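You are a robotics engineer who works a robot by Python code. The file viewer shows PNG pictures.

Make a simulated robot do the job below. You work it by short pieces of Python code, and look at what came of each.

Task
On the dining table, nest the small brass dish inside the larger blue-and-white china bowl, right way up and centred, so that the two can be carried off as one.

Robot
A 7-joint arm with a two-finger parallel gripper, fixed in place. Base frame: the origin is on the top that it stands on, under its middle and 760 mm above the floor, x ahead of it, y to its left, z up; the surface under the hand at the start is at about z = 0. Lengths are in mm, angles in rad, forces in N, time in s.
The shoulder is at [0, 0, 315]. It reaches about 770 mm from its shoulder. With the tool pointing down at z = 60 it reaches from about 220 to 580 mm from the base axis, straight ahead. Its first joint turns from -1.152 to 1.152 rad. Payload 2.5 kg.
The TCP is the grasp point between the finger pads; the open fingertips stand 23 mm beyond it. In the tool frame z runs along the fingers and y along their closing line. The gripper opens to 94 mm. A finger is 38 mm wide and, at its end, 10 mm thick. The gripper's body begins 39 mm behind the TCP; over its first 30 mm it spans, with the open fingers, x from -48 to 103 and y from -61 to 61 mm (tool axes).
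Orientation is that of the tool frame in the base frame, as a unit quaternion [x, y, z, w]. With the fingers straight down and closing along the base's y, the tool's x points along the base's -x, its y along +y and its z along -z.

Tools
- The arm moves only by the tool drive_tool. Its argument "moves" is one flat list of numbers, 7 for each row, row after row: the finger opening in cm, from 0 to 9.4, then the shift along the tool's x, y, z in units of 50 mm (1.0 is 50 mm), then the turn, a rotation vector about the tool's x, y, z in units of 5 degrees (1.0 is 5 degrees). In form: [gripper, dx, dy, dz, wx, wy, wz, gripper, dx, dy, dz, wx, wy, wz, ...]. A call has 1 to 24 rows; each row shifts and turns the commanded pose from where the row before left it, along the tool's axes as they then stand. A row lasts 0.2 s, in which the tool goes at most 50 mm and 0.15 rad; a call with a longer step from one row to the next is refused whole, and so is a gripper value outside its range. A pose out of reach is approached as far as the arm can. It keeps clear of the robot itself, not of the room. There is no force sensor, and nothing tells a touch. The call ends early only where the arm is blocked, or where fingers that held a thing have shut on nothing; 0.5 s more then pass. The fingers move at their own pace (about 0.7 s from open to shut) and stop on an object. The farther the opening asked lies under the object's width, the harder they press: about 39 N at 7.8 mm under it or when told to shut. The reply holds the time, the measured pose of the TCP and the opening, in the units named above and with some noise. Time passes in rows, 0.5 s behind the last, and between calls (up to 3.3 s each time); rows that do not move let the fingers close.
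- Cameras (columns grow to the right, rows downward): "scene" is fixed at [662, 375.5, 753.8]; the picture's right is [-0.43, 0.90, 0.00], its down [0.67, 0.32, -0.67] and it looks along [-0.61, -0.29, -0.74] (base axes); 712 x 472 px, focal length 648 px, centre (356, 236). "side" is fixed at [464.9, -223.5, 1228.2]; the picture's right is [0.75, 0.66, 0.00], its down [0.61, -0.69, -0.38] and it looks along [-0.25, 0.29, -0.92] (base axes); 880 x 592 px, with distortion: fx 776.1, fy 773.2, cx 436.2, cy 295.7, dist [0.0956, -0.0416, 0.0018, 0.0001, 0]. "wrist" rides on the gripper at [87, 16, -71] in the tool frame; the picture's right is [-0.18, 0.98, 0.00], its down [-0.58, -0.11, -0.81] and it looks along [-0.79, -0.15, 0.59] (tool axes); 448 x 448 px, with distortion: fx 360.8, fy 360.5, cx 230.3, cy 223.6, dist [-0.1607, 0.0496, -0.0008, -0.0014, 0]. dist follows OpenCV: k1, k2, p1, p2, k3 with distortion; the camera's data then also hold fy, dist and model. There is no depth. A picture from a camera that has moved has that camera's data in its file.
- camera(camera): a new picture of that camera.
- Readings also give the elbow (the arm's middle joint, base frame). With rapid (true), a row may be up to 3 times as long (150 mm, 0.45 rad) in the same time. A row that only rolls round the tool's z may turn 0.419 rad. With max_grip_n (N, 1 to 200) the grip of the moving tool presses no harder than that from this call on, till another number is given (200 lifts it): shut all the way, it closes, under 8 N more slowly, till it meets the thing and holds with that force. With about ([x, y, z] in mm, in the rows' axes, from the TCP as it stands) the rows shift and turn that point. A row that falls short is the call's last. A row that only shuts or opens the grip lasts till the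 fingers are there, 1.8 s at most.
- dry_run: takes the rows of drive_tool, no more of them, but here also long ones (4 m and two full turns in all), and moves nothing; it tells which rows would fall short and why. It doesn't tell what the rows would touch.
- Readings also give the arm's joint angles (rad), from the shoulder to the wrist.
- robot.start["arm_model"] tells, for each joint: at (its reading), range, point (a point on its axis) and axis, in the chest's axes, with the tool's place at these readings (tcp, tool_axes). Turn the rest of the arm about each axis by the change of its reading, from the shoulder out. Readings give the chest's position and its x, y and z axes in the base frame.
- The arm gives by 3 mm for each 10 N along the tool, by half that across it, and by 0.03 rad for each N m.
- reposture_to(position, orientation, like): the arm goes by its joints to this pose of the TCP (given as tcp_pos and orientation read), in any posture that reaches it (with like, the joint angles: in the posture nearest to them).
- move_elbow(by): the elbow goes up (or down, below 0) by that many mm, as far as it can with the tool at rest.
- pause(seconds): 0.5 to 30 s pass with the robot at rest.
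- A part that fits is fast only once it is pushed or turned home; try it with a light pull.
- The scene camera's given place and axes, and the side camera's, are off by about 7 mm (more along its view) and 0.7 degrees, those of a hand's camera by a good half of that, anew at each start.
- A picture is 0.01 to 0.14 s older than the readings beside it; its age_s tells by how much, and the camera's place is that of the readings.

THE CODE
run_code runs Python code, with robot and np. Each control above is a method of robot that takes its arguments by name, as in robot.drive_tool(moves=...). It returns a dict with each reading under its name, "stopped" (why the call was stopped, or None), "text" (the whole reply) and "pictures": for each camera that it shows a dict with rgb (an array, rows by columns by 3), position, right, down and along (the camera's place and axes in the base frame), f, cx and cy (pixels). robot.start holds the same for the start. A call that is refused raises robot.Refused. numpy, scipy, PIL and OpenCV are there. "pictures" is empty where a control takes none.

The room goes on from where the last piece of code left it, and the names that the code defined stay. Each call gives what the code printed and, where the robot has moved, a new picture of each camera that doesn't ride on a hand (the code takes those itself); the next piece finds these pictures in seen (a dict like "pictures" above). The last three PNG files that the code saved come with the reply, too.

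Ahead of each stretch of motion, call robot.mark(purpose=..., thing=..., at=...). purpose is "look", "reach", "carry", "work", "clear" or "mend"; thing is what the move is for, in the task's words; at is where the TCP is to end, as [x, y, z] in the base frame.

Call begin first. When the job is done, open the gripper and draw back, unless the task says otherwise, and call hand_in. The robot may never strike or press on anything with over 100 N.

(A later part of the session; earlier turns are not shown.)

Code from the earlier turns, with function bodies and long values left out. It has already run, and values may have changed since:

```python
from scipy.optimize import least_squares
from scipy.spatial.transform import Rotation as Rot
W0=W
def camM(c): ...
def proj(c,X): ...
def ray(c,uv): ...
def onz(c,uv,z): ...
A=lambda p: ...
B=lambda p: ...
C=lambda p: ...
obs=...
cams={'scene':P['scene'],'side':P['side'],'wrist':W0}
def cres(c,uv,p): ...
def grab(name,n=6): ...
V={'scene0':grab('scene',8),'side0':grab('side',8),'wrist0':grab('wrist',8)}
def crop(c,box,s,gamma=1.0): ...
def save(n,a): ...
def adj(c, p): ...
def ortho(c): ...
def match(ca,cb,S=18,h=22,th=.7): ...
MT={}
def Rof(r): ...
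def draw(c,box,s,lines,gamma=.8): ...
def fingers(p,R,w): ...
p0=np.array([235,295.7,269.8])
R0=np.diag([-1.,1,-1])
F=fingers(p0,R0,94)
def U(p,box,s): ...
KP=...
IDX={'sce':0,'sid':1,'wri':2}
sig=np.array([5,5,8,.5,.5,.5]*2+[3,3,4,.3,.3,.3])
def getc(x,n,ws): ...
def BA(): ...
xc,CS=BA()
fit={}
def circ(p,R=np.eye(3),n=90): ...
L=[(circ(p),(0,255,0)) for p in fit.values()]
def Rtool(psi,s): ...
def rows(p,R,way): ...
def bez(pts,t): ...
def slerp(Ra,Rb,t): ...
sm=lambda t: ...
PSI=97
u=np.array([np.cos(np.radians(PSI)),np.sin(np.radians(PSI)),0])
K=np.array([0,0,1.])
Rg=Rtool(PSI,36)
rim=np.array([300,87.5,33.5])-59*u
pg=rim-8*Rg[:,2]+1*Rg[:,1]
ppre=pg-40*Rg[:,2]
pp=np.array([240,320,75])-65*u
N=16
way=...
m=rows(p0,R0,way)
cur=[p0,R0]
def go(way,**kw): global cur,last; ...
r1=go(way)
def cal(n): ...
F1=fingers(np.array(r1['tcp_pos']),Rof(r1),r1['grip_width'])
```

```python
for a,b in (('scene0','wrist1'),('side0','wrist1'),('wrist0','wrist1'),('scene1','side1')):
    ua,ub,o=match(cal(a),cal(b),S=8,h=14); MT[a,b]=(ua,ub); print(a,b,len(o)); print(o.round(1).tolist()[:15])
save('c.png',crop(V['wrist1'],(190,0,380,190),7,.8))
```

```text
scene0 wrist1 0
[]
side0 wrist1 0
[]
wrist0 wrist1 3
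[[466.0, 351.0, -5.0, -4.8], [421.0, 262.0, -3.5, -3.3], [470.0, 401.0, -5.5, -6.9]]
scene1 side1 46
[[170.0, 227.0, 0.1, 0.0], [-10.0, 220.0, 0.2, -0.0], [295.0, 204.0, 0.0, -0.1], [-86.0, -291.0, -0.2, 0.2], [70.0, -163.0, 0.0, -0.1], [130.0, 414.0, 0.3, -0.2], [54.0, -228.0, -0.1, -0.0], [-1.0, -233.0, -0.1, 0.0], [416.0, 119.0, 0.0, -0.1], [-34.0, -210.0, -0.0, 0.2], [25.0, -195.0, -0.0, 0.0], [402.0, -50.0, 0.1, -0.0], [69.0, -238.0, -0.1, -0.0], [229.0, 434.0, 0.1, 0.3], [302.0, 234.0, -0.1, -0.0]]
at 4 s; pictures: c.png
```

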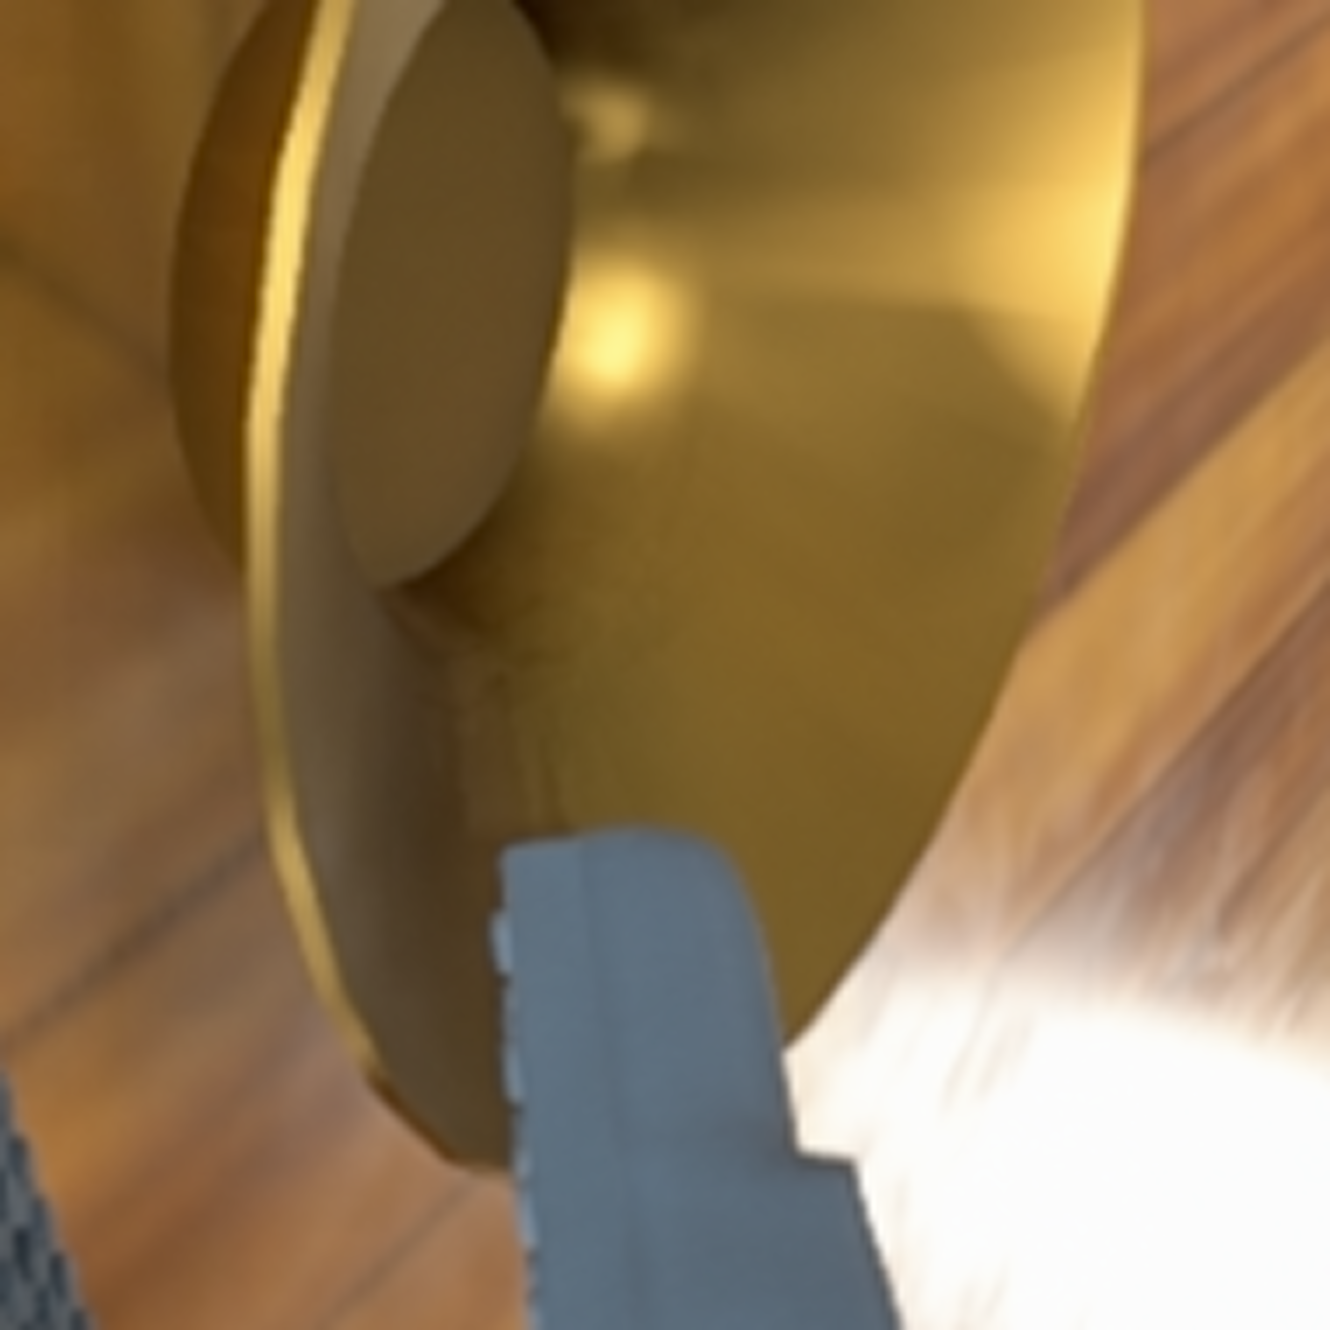

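```python
D=lambda p:U(p,(190,0),7)
MT['scene0','wrist1']=(np.array([A((393,725)),U((642,849),(100,200),6)]),U([(570,103),(346,441)],(0,0),3))
p1=np.array(r1['tcp_pos']);R1=Rof(r1)
KP[1]=('wrist0',np.array([[19,-47.7,23],[19,47.7,23],[-19,-47.7,23],[-19,47.7,23]])@R0.T+p0,KP[1][2],2.0)
KP=KP[:3]+[('wrist1',np.array([[19,12.6,23]])@R1.T+p1,D([(500,848)]),1.5),
 ('scene1',np.array([[-19,12.6,23],[-19,-12.6,23]])@R1.T+p1,U([(634,803),(589,838)],(100,200),6),1.)]
CO={n:{k+'0':v for k,v in o.items()} for n,o in obs.items()}
CO['dish_rim']['wrist1']=D([(1146,30),(1138,190),(1105,370),(1055,560),(1000,700),(930,850),(850,975),(795,1043),(480,1170),(380,1075),(290,870),(260,650),(260,420),(285,190),(330,20)])
CO['dish_floor']['wrist1']=D([(520,10),(565,110),(572,220),(552,370),(505,495),(440,565),(395,587)])
CO['dish_step']={'wrist1':D([(440,10),(385,110),(345,240),(326,400),(340,510)])}
def BA():
    ws=[n for n in V if n[:3]=='wri' and any(n in k for k in MT)]
    sg=np.r_[sig,np.tile([.4,.4,.4,.08,.08,.08],len(ws))]; n0=len(sg); names=list(fit)
    def f(x):
        cs={n:getc(x,n,ws) for n in V}; r=[]
        for (a,b),(ua,ub) in MT.items():
            if len(ua):
                e=(onz(cs[a],ua,0)-onz(cs[b],ub,0))[:,:2].ravel()/(1.5 if (a,b)==('wrist0','wrist1') else .4)
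                r.append(e/(1+(e/2)**2)**.25)
        for n,X,uv,s in KP: r.append((proj(cs[n],X)-uv).ravel()/s)
        for i,n in enumerate(names):
            for k,uv in CO[n].items(): r.append(cres(cs[k],uv,x[n0+4*i:n0+4*i+4])/(2 if k=='wrist1' else .7))
        return np.concatenate(r+[x[:n0]/sg])
    s=least_squares(f,np.r_[np.zeros(n0),np.concatenate([fit[n] for n in names])])
    print(s.x[:n0].reshape(-1,6).round(2)); sd=np.sqrt(np.diag(np.linalg.inv(s.jac.T@s.jac))); print('rms',np.sqrt((s.fun**2).mean()))
    for i,n in enumerate(names): fit[n]=s.x[n0+4*i:n0+4*i+4]; print(n,fit[n].round(1),sd[n0+4*i:n0+4*i+4].round(1))
    cs={n:getc(s.x,n,ws) for n in V}
    for n,X,uv,_ in KP: print(n,(proj(cs[n],X)-uv).round(1).tolist())
    return s.x,cs
xc,CS=BA()
c=CS['wrist1']; dc=fit['dish_rim'][:2]
for nm,uv in (('step',CO['dish_step']['wrist1']),('foot',D([(255,10),(200,120),(172,260),(172,400),(205,520),(240,575)]))):
    s=least_squares(lambda p:cres(c,uv,np.r_[dc,p]),[5,23]); print(nm,s.x.round(1),s.fun.round(1))
L=[(circ(p),(0,255,0)) for p in fit.values()]
save('c.png',draw(c,(0,0,448,330),3,L[:2]+F1))
```

```text
[[ 3.8   9.31  0.33  0.    0.74  0.72]
 [ 0.25 -0.34  7.6   0.21  0.19 -0.24]
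 [-0.94 -3.36  0.24  0.3   0.07 -0.07]
 [-0.03 -0.18 -0.18  0.08 -0.05 -0.06]
 [ 0.01  0.12  0.18 -0.06  0.06  0.05]]
rms 1.6650074572752458
dish_rim [299.5  87.9  34.5  59.4] [0.4 0.4 0.2 0.2]
dish_floor [298.9  87.5   4.2  21.5] [0.5 0.5 0.3 0.2]
bowl_rim [240.  319.9  54.1  66.3] [0.5 0.4 0.4 0.2]
bowl_floor [239.6 320.4   5.8  27.4] [0.8 0.6 1.2 0.3]
scene0 [[0.1, 0.8], [-0.6, -0.5]]
wrist0 [[-0.8, -0.4], [0.6, -0.7], [1.0, 0.6], [1.4, 1.8]]
side0 [[0.1, -0.5]]
wrist1 [[-2.1, -1.0]]
scene1 [[-0.0, 0.6], [-0.2, 0.7]]
step [13.8 25.3] [-0.2 -0.4 -0.4  0.6  0.4]
foot [-0.5 24.5] [ 0.8  0.6 -0.4 -0.4 -0.4 -0.2]
at 4 s; pictures: c.png
```

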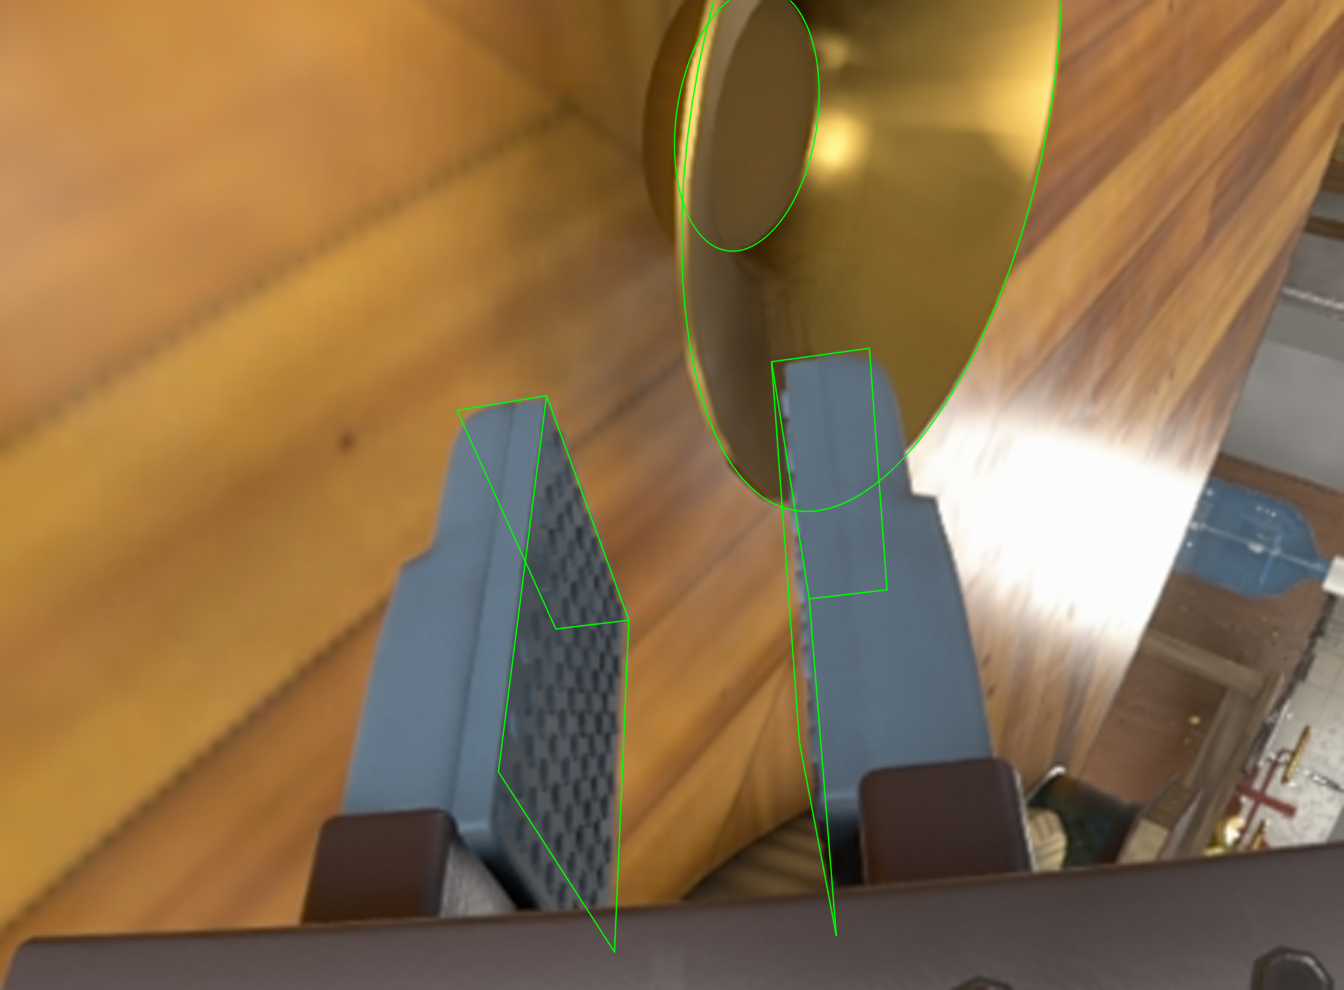

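```python
Rg=Rtool(PSI,33); dC=fit['dish_rim'][:3].copy()
rim=dC-59.2*u
pg=rim-7*Rg[:,2]+0.8*Rg[:,1]+0.6*K
a,Ra=cur
way=[(a+(pg-a)*sm(i/5),slerp(Ra,Rg,sm(i/4)),24) for i in range(1,6)]+[(pg,Rg,0)]
robot.mark(purpose='reach',thing='small brass dish',at=[float(v) for v in pg])
r2=go(way)
V['wrist2']=grab('wrist');V['scene2']=grab('scene');V['side2']=grab('side')
F2=fingers(np.array(r2['tcp_pos']),Rof(r2),r2['grip_width'])
save('a.png',draw(cal('scene2'),(140,240,340,400),6,L[:2]))
save('b.png',draw(cal('side2'),(410,330,540,460),7,L[:2]))
save('c.png',draw(cal('wrist2'),(0,0,448,330),3,L[:2]))
```

```text
t: 5.3
tcp_pos: [307.1, 24.8, 37.9]
orientation: [-0.054, 0.878, 0.476, -0.028]
grip_width: 4.5
joint angles: [0.436, 1.105, 0.098, 1.915, 0.953, 0.986, -1.393]
elbow: [255.4, -117.4, 424.4]
joints allow a turn about the tool's z of: [4.538, -2.443]
chest position: [0.0, -0.9, 315.4]
chest axes: [[1.0, 0.0, 0.0], [0.0, 1.0, 0.0], [0.0, 0.0, 1.0]] None
err [-0.3  1.  -1.6] [ 0.08 -0.1  -0.09]
at 5 s; pictures: scene, side, a.png, b.png, c.png
```

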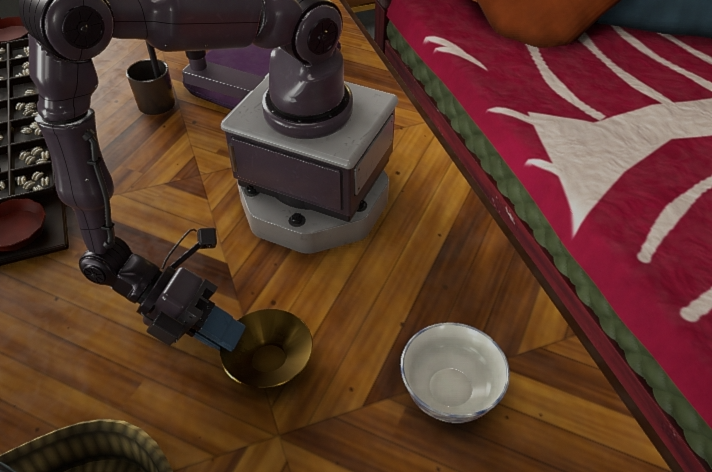

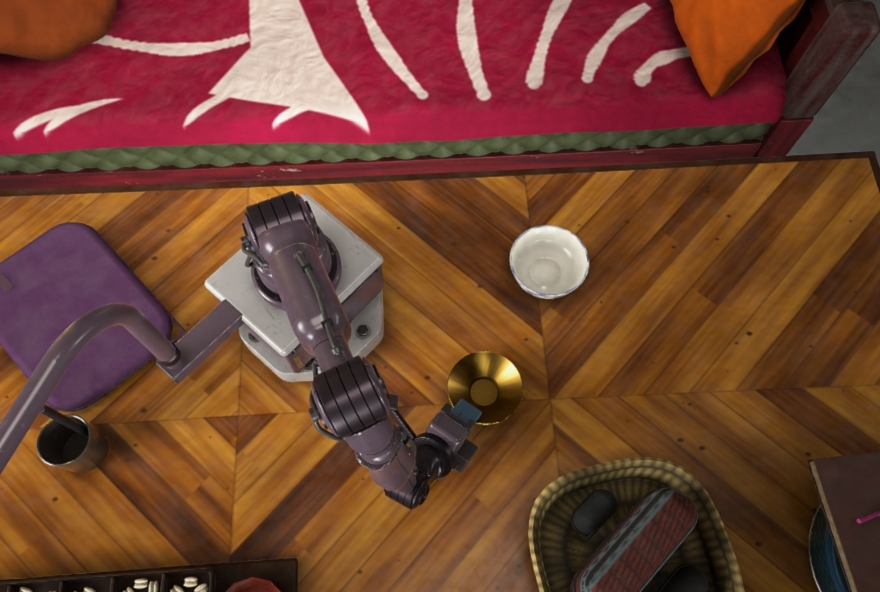

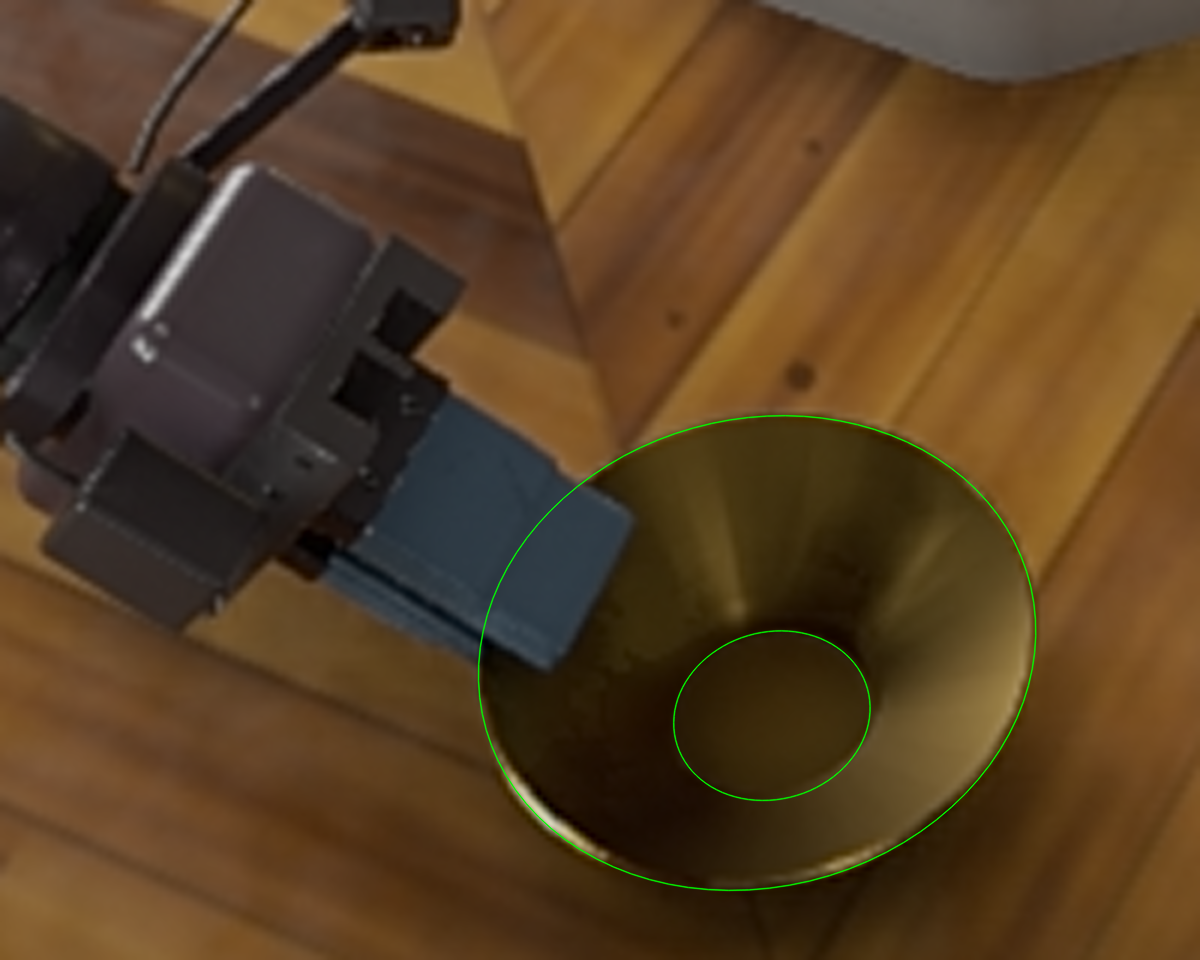

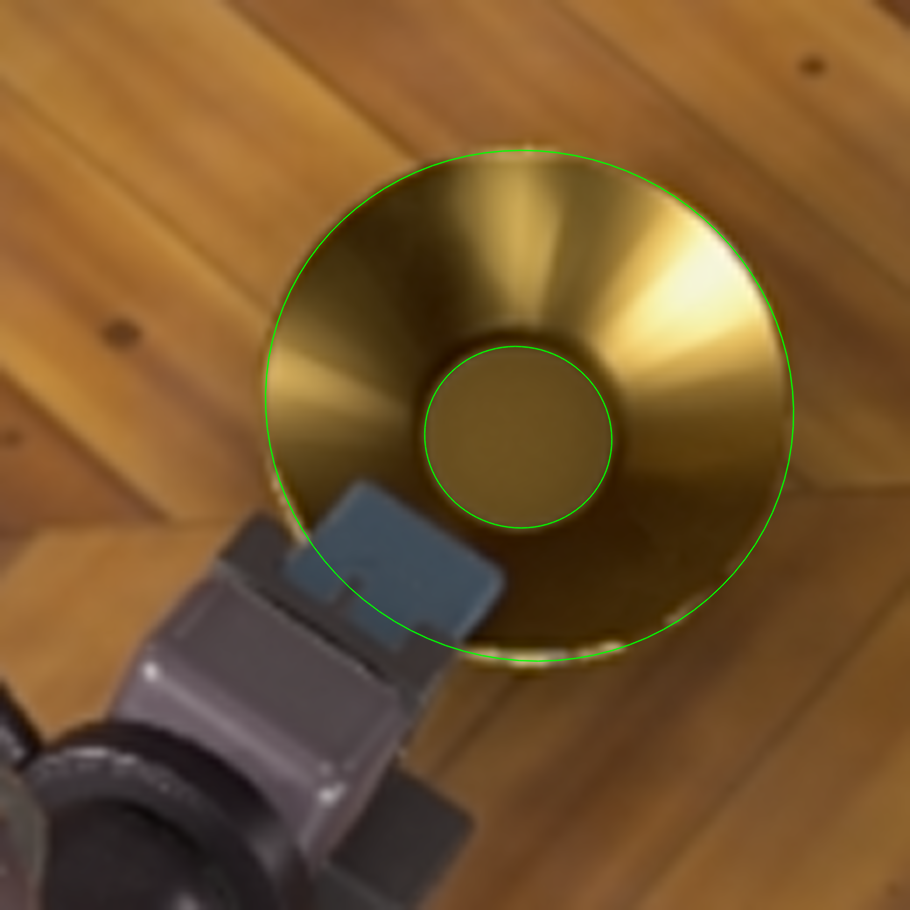

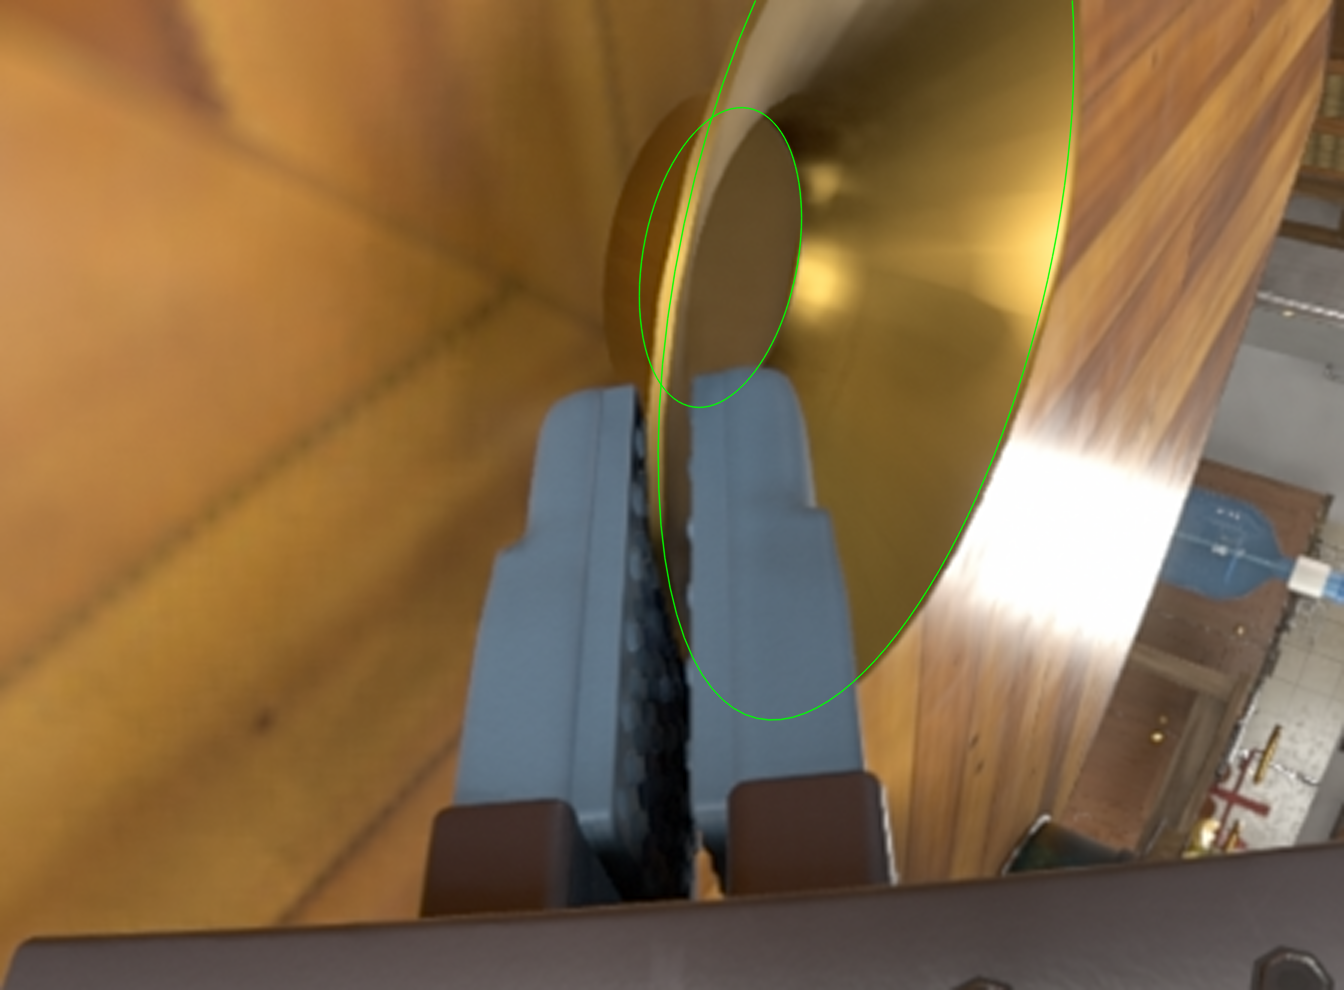

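```python
bC=fit['bowl_rim'][:3].copy()
dloc=Rg.T@(dC-pg)
pov=np.r_[bC[:2],98]-Rg@dloc
N=15
way=[(bez([pg,pg+130*K,pov+75*K-10*u,pov],sm(i/N)),Rg,0) for i in range(1,N+1)]
prof=[(24.5,0),(27,12),(43,23),(59.4,34)]
DP=np.vstack([circ(np.array([0,0,z-34.5,r]),n=48) for r,z in prof])
BR=circ(np.r_[bC,65])
from scipy.spatial.distance import cdist
cl=[cdist(DP+w[0]+Rg@dloc,BR).min() for w in way]
m=rows(*cur,way); st=np.linalg.norm(np.array(m).reshape(-1,7)[:,1:4],axis=1)
print(np.round(cl),st.round(2),np.array([w[0] for w in way]).round().tolist())
t=robot.dry_run(moves=m)['text']; print(t)
if min(cl)>20 and st.max()<1 and 'every row' in t:
    robot.mark(purpose='carry',thing='small brass dish',at=[float(v) for v in pov-30*K])
    r3=go(way)
    V['wrist3']=grab('wrist');V['scene3']=grab('scene');V['side3']=grab('side')
    L3=[(circ(np.r_[pov+Rg@dloc,59.4]),(0,255,0)),L[2]]
    save('a.png',draw(cal('scene3'),(350,260,530,430),6,L3))
    save('b.png',draw(cal('side3'),(480,200,610,330),7,L3))
    save('c.png',draw(cal('wrist3'),(0,0,448,330),3,L3))
```

```text
[116. 114. 109. 103.  96.  89.  72.  59.  56.  50.  45.  43.  42.  41.
  39.] [0.1  0.27 0.39 0.48 0.56 0.64 0.69 0.71 0.67 0.58 0.46 0.34 0.25 0.16
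 0.06] [[307.0, 24.0, 44.0], [307.0, 25.0, 58.0], [306.0, 30.0, 76.0], [303.0, 42.0, 97.0], [298.0, 61.0, 117.0], [291.0, 87.0, 133.0], [282.0, 119.0, 145.0], [274.0, 153.0, 150.0], [265.0, 185.0, 150.0], [258.0, 213.0, 144.0], [253.0, 233.0, 135.0], [250.0, 246.0, 124.0], [248.0, 253.0, 113.0], [248.0, 255.0, 106.0], [248.0, 256.0, 103.0]]
every row is in reach
t: 8.6
tcp_pos: [247.0, 255.5, 102.9]
orientation: [-0.053, 0.877, 0.477, -0.029]
grip_width: 4.4
joint angles: [0.059, 0.934, 0.482, 2.236, 1.705, 0.613, -1.597]
elbow: [256.1, -3.1, 476.1]
joints allow a turn about the tool's z of: [4.538, -1.396]
chest position: [0.0, -0.9, 315.4]
chest axes: [[1.0, 0.0, 0.0], [0.0, 1.0, 0.0], [0.0, 0.0, 1.0]] None
err [-0.8 -0.2 -0.2] [-0.08 -0.05  0.05]
at 9 s; pictures: scene, side, a.png, b.png, c.png
```

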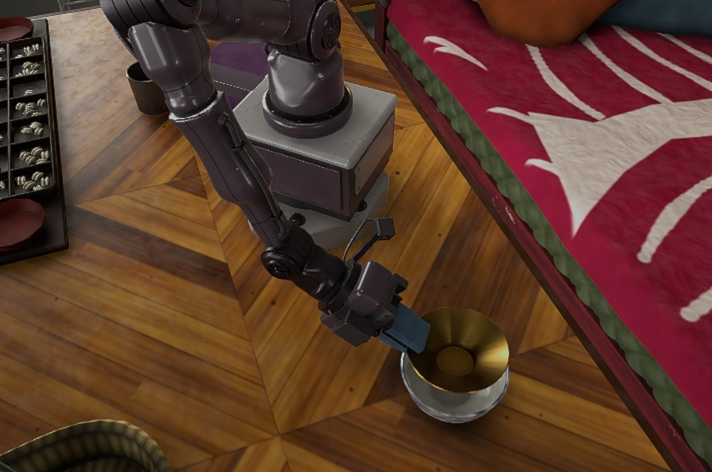

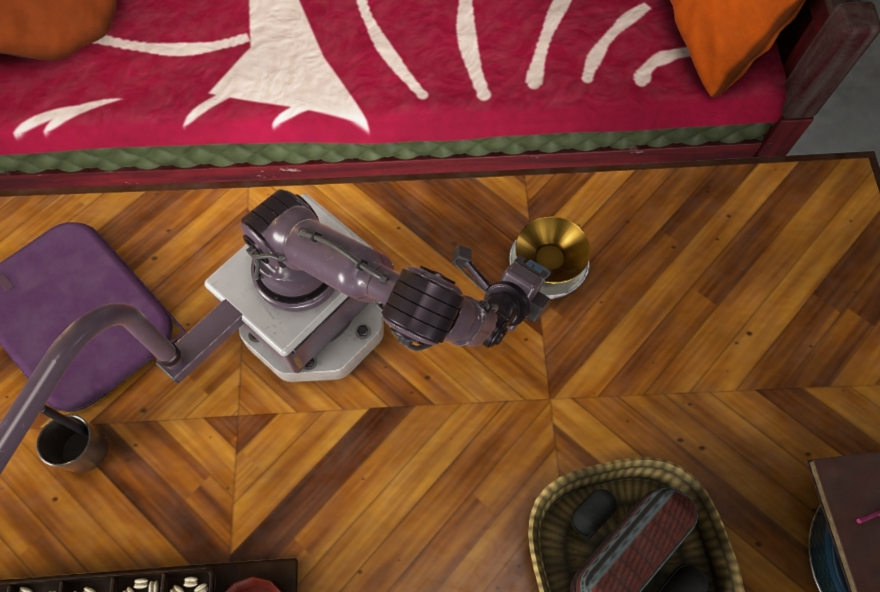

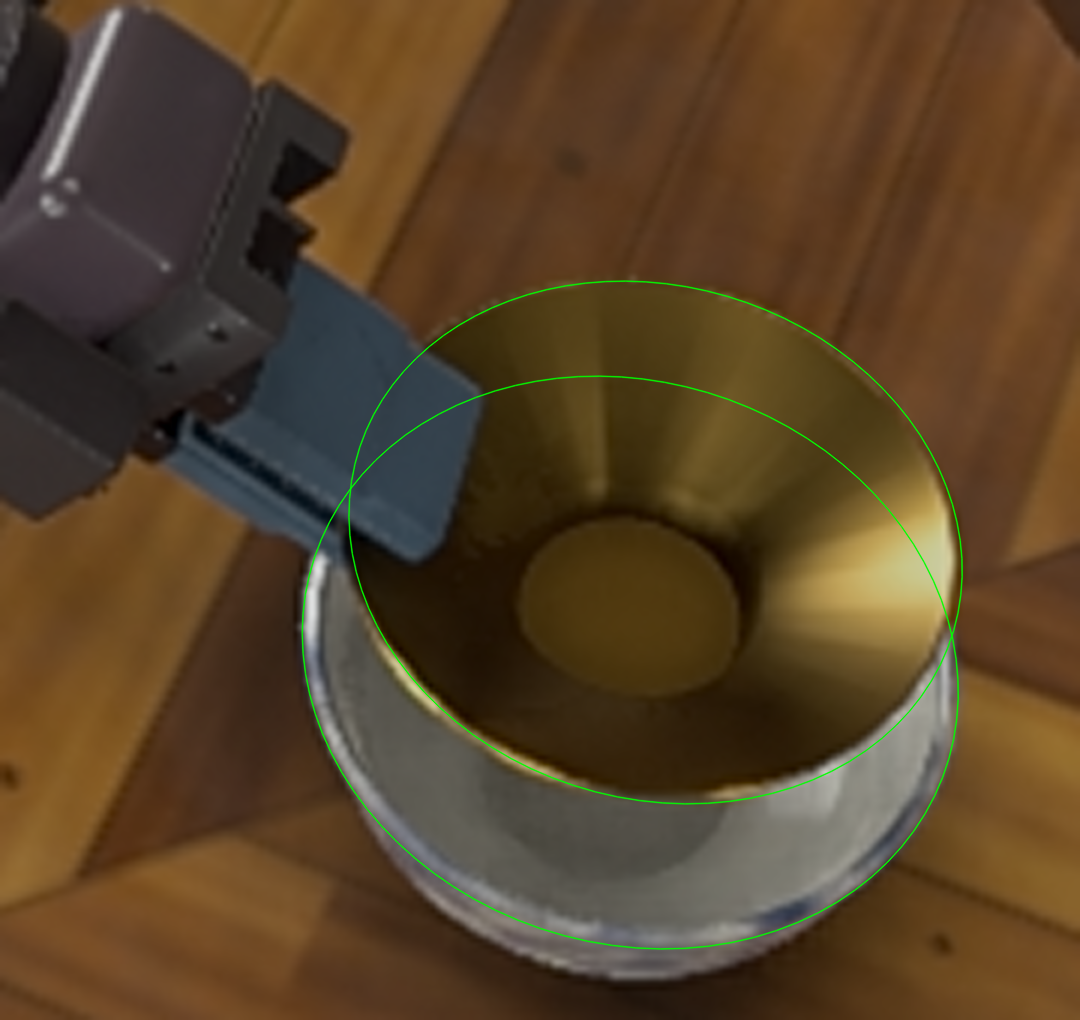

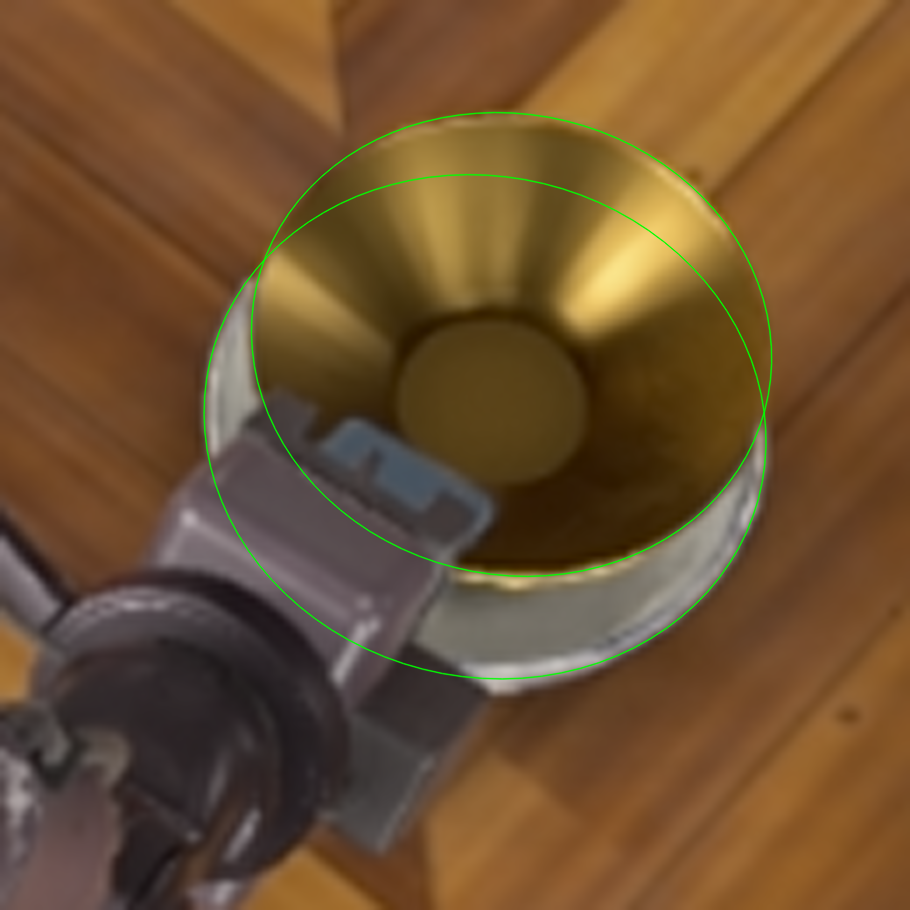

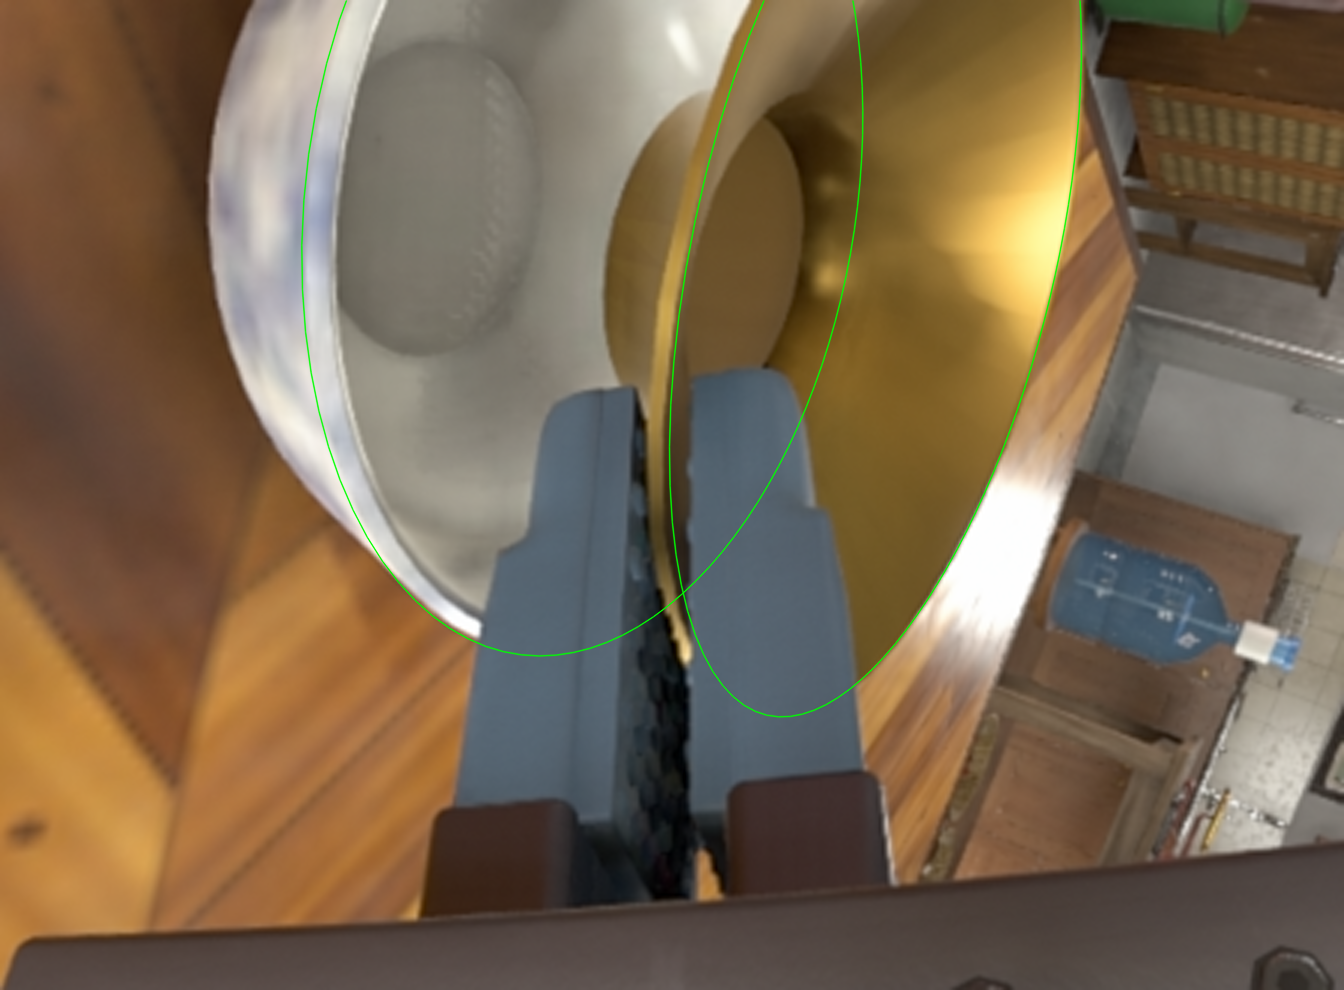

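```python
E=lambda p:U(p,(0,0),3)
sil={'wrist3':E([(250,5),(220,90),(209,200),(220,320),(258,415),(310,492),(360,548)]),
'scene0':U([(230,845),(330,935),(450,995),(600,1022),(720,1008),(800,975)],(390,310),9),
'side0':U([(240,920),(330,966),(440,984),(540,972)],(500,190),9)}
zs=np.arange(10,56,5.); print(zs)
for n,uv in sil.items():
    c=cal(n); print(n); print(np.array([np.linalg.norm(onz(c,uv,z)[:,:2]-bC[:2],axis=1) for z in zs]).T.round(1))
c=cal('wrist3')
inn=E([(387,5),(352,100),(337,200),(339,310),(357,420),(392,520),(440,585),(478,615)])
print('inner edge',np.array([np.linalg.norm(onz(c,inn,z)[:,:2]-bC[:2],axis=1) for z in (54,55,56)]).round(1))
fl=E([(380,57),(440,40),(500,65),(535,140),(535,225),(505,305),(460,347),(410,355),(360,335)])
s=least_squares(lambda p:np.r_[cres(c,fl,p)/2,cres(cal('scene0'),obs['bowl_floor']['scene'],p),cres(cal('side0'),obs['bowl_floor']['side'],p)],fit['bowl_floor']); print(s.x.round(1),s.fun.round(1))
inn0=U([(127,480),(160,340),(250,228),(400,152),(560,135),(720,170),(870,250),(985,370),(1045,520),(1030,690),(950,820),(820,905),(640,941),(450,918),(290,830),(170,680)],(390,310),9)
s=least_squares(lambda p:cres(cal('scene0'),inn0,[p[0],p[1],54.5,p[2]]),[240,320,62]); print('inner',s.x.round(1),s.fun.round(1))
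for n in ('wrist1','wrist2','wrist3'):
    Rr=camM(V[n]).T@camM(V['wrist0'])@R0; print(n,V[n]['position']-Rr@(R0.T@(V['wrist0']['position']-np.array(robot.start['tcp_pos']))))
save('a.png',crop(V['scene3'],(390,295,525,430),8,.8))
save('b.png',crop(V['side3'],(500,205,600,305),10,.8))
save('c.png',crop(V['wrist3'],(50,0,380,260),4,.9))
```

```text
[10. 15. 20. 25. 30. 35. 40. 45. 50. 55.]
wrist3
[[49.7 52.5 55.3 58.2 61.2 64.3 67.4 70.5 73.7 76.9]
 [49.  52.2 55.4 58.6 61.8 65.1 68.3 71.6 74.8 78.1]
 [48.4 51.7 55.  58.3 61.6 64.9 68.2 71.5 74.8 78.1]
 [49.7 52.5 55.4 58.4 61.5 64.5 67.7 70.8 74.  77.2]
 [51.3 53.2 55.4 57.7 60.2 62.9 65.6 68.5 71.5 74.5]
 [55.1 55.7 56.7 57.9 59.5 61.3 63.4 65.8 68.3 71.1]
 [61.7 60.8 60.4 60.4 60.7 61.5 62.7 64.2 66.1 68.3]]
scene0
[[52.7 54.4 56.2 58.1 60.  62.  64.1 66.2 68.3 70.5]
 [51.1 53.4 55.7 58.1 60.5 62.9 65.3 67.8 70.2 72.7]
 [50.6 53.2 55.8 58.4 60.9 63.5 66.1 68.7 71.2 73.8]
 [51.4 53.8 56.2 58.7 61.2 63.6 66.1 68.6 71.1 73.6]
 [52.7 54.7 56.8 58.9 61.  63.2 65.4 67.7 69.9 72.2]
 [53.7 55.2 56.9 58.6 60.4 62.2 64.1 66.1 68.1 70.2]]
side0
[[52.  54.  56.1 58.1 60.2 62.3 64.4 66.5 68.6 70.7]
 [51.8 54.  56.2 58.4 60.6 62.8 65.  67.2 69.4 71.6]
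 [52.4 54.4 56.4 58.5 60.6 62.6 64.7 66.8 68.9 71. ]
 [54.3 55.9 57.5 59.2 60.9 62.6 64.4 66.2 68.  69.8]]
inner edge [[61.3 61.9 61.8 61.4 61.4 62.  62.3 62.6]
 [62.  62.7 62.6 62.1 62.1 62.5 62.6 62.6]
 [62.8 63.5 63.4 62.9 62.8 63.1 62.9 62.7]]
[239.5 320.3   5.4  27.3] [-0.6 -0.6  0.3 -0.1 -0.6 -0.2  0.  -0.2  0.4 -0.1 -0.2  0.4  0.9  0.4
 -0.2  0.   0.5 -0.4 -0.3  0.1  0.7 -0.2 -0.2 -0.   0.4]
inner [240.1 319.9  62.4] [-0.6 -0.   0.3  0.3  0.1 -0.4 -0.2  0.2  0.2 -0.  -0.  -0.3 -0.4  0.5
  0.5 -0.2]
wrist1 [312.00992191  -8.54897928  61.13867054]
wrist2 [307.32010624  24.93838414  39.03192957]
wrist3 [247.96236595 256.11375139 101.64754391]
at 9 s; pictures: a.png, b.png, c.png
```

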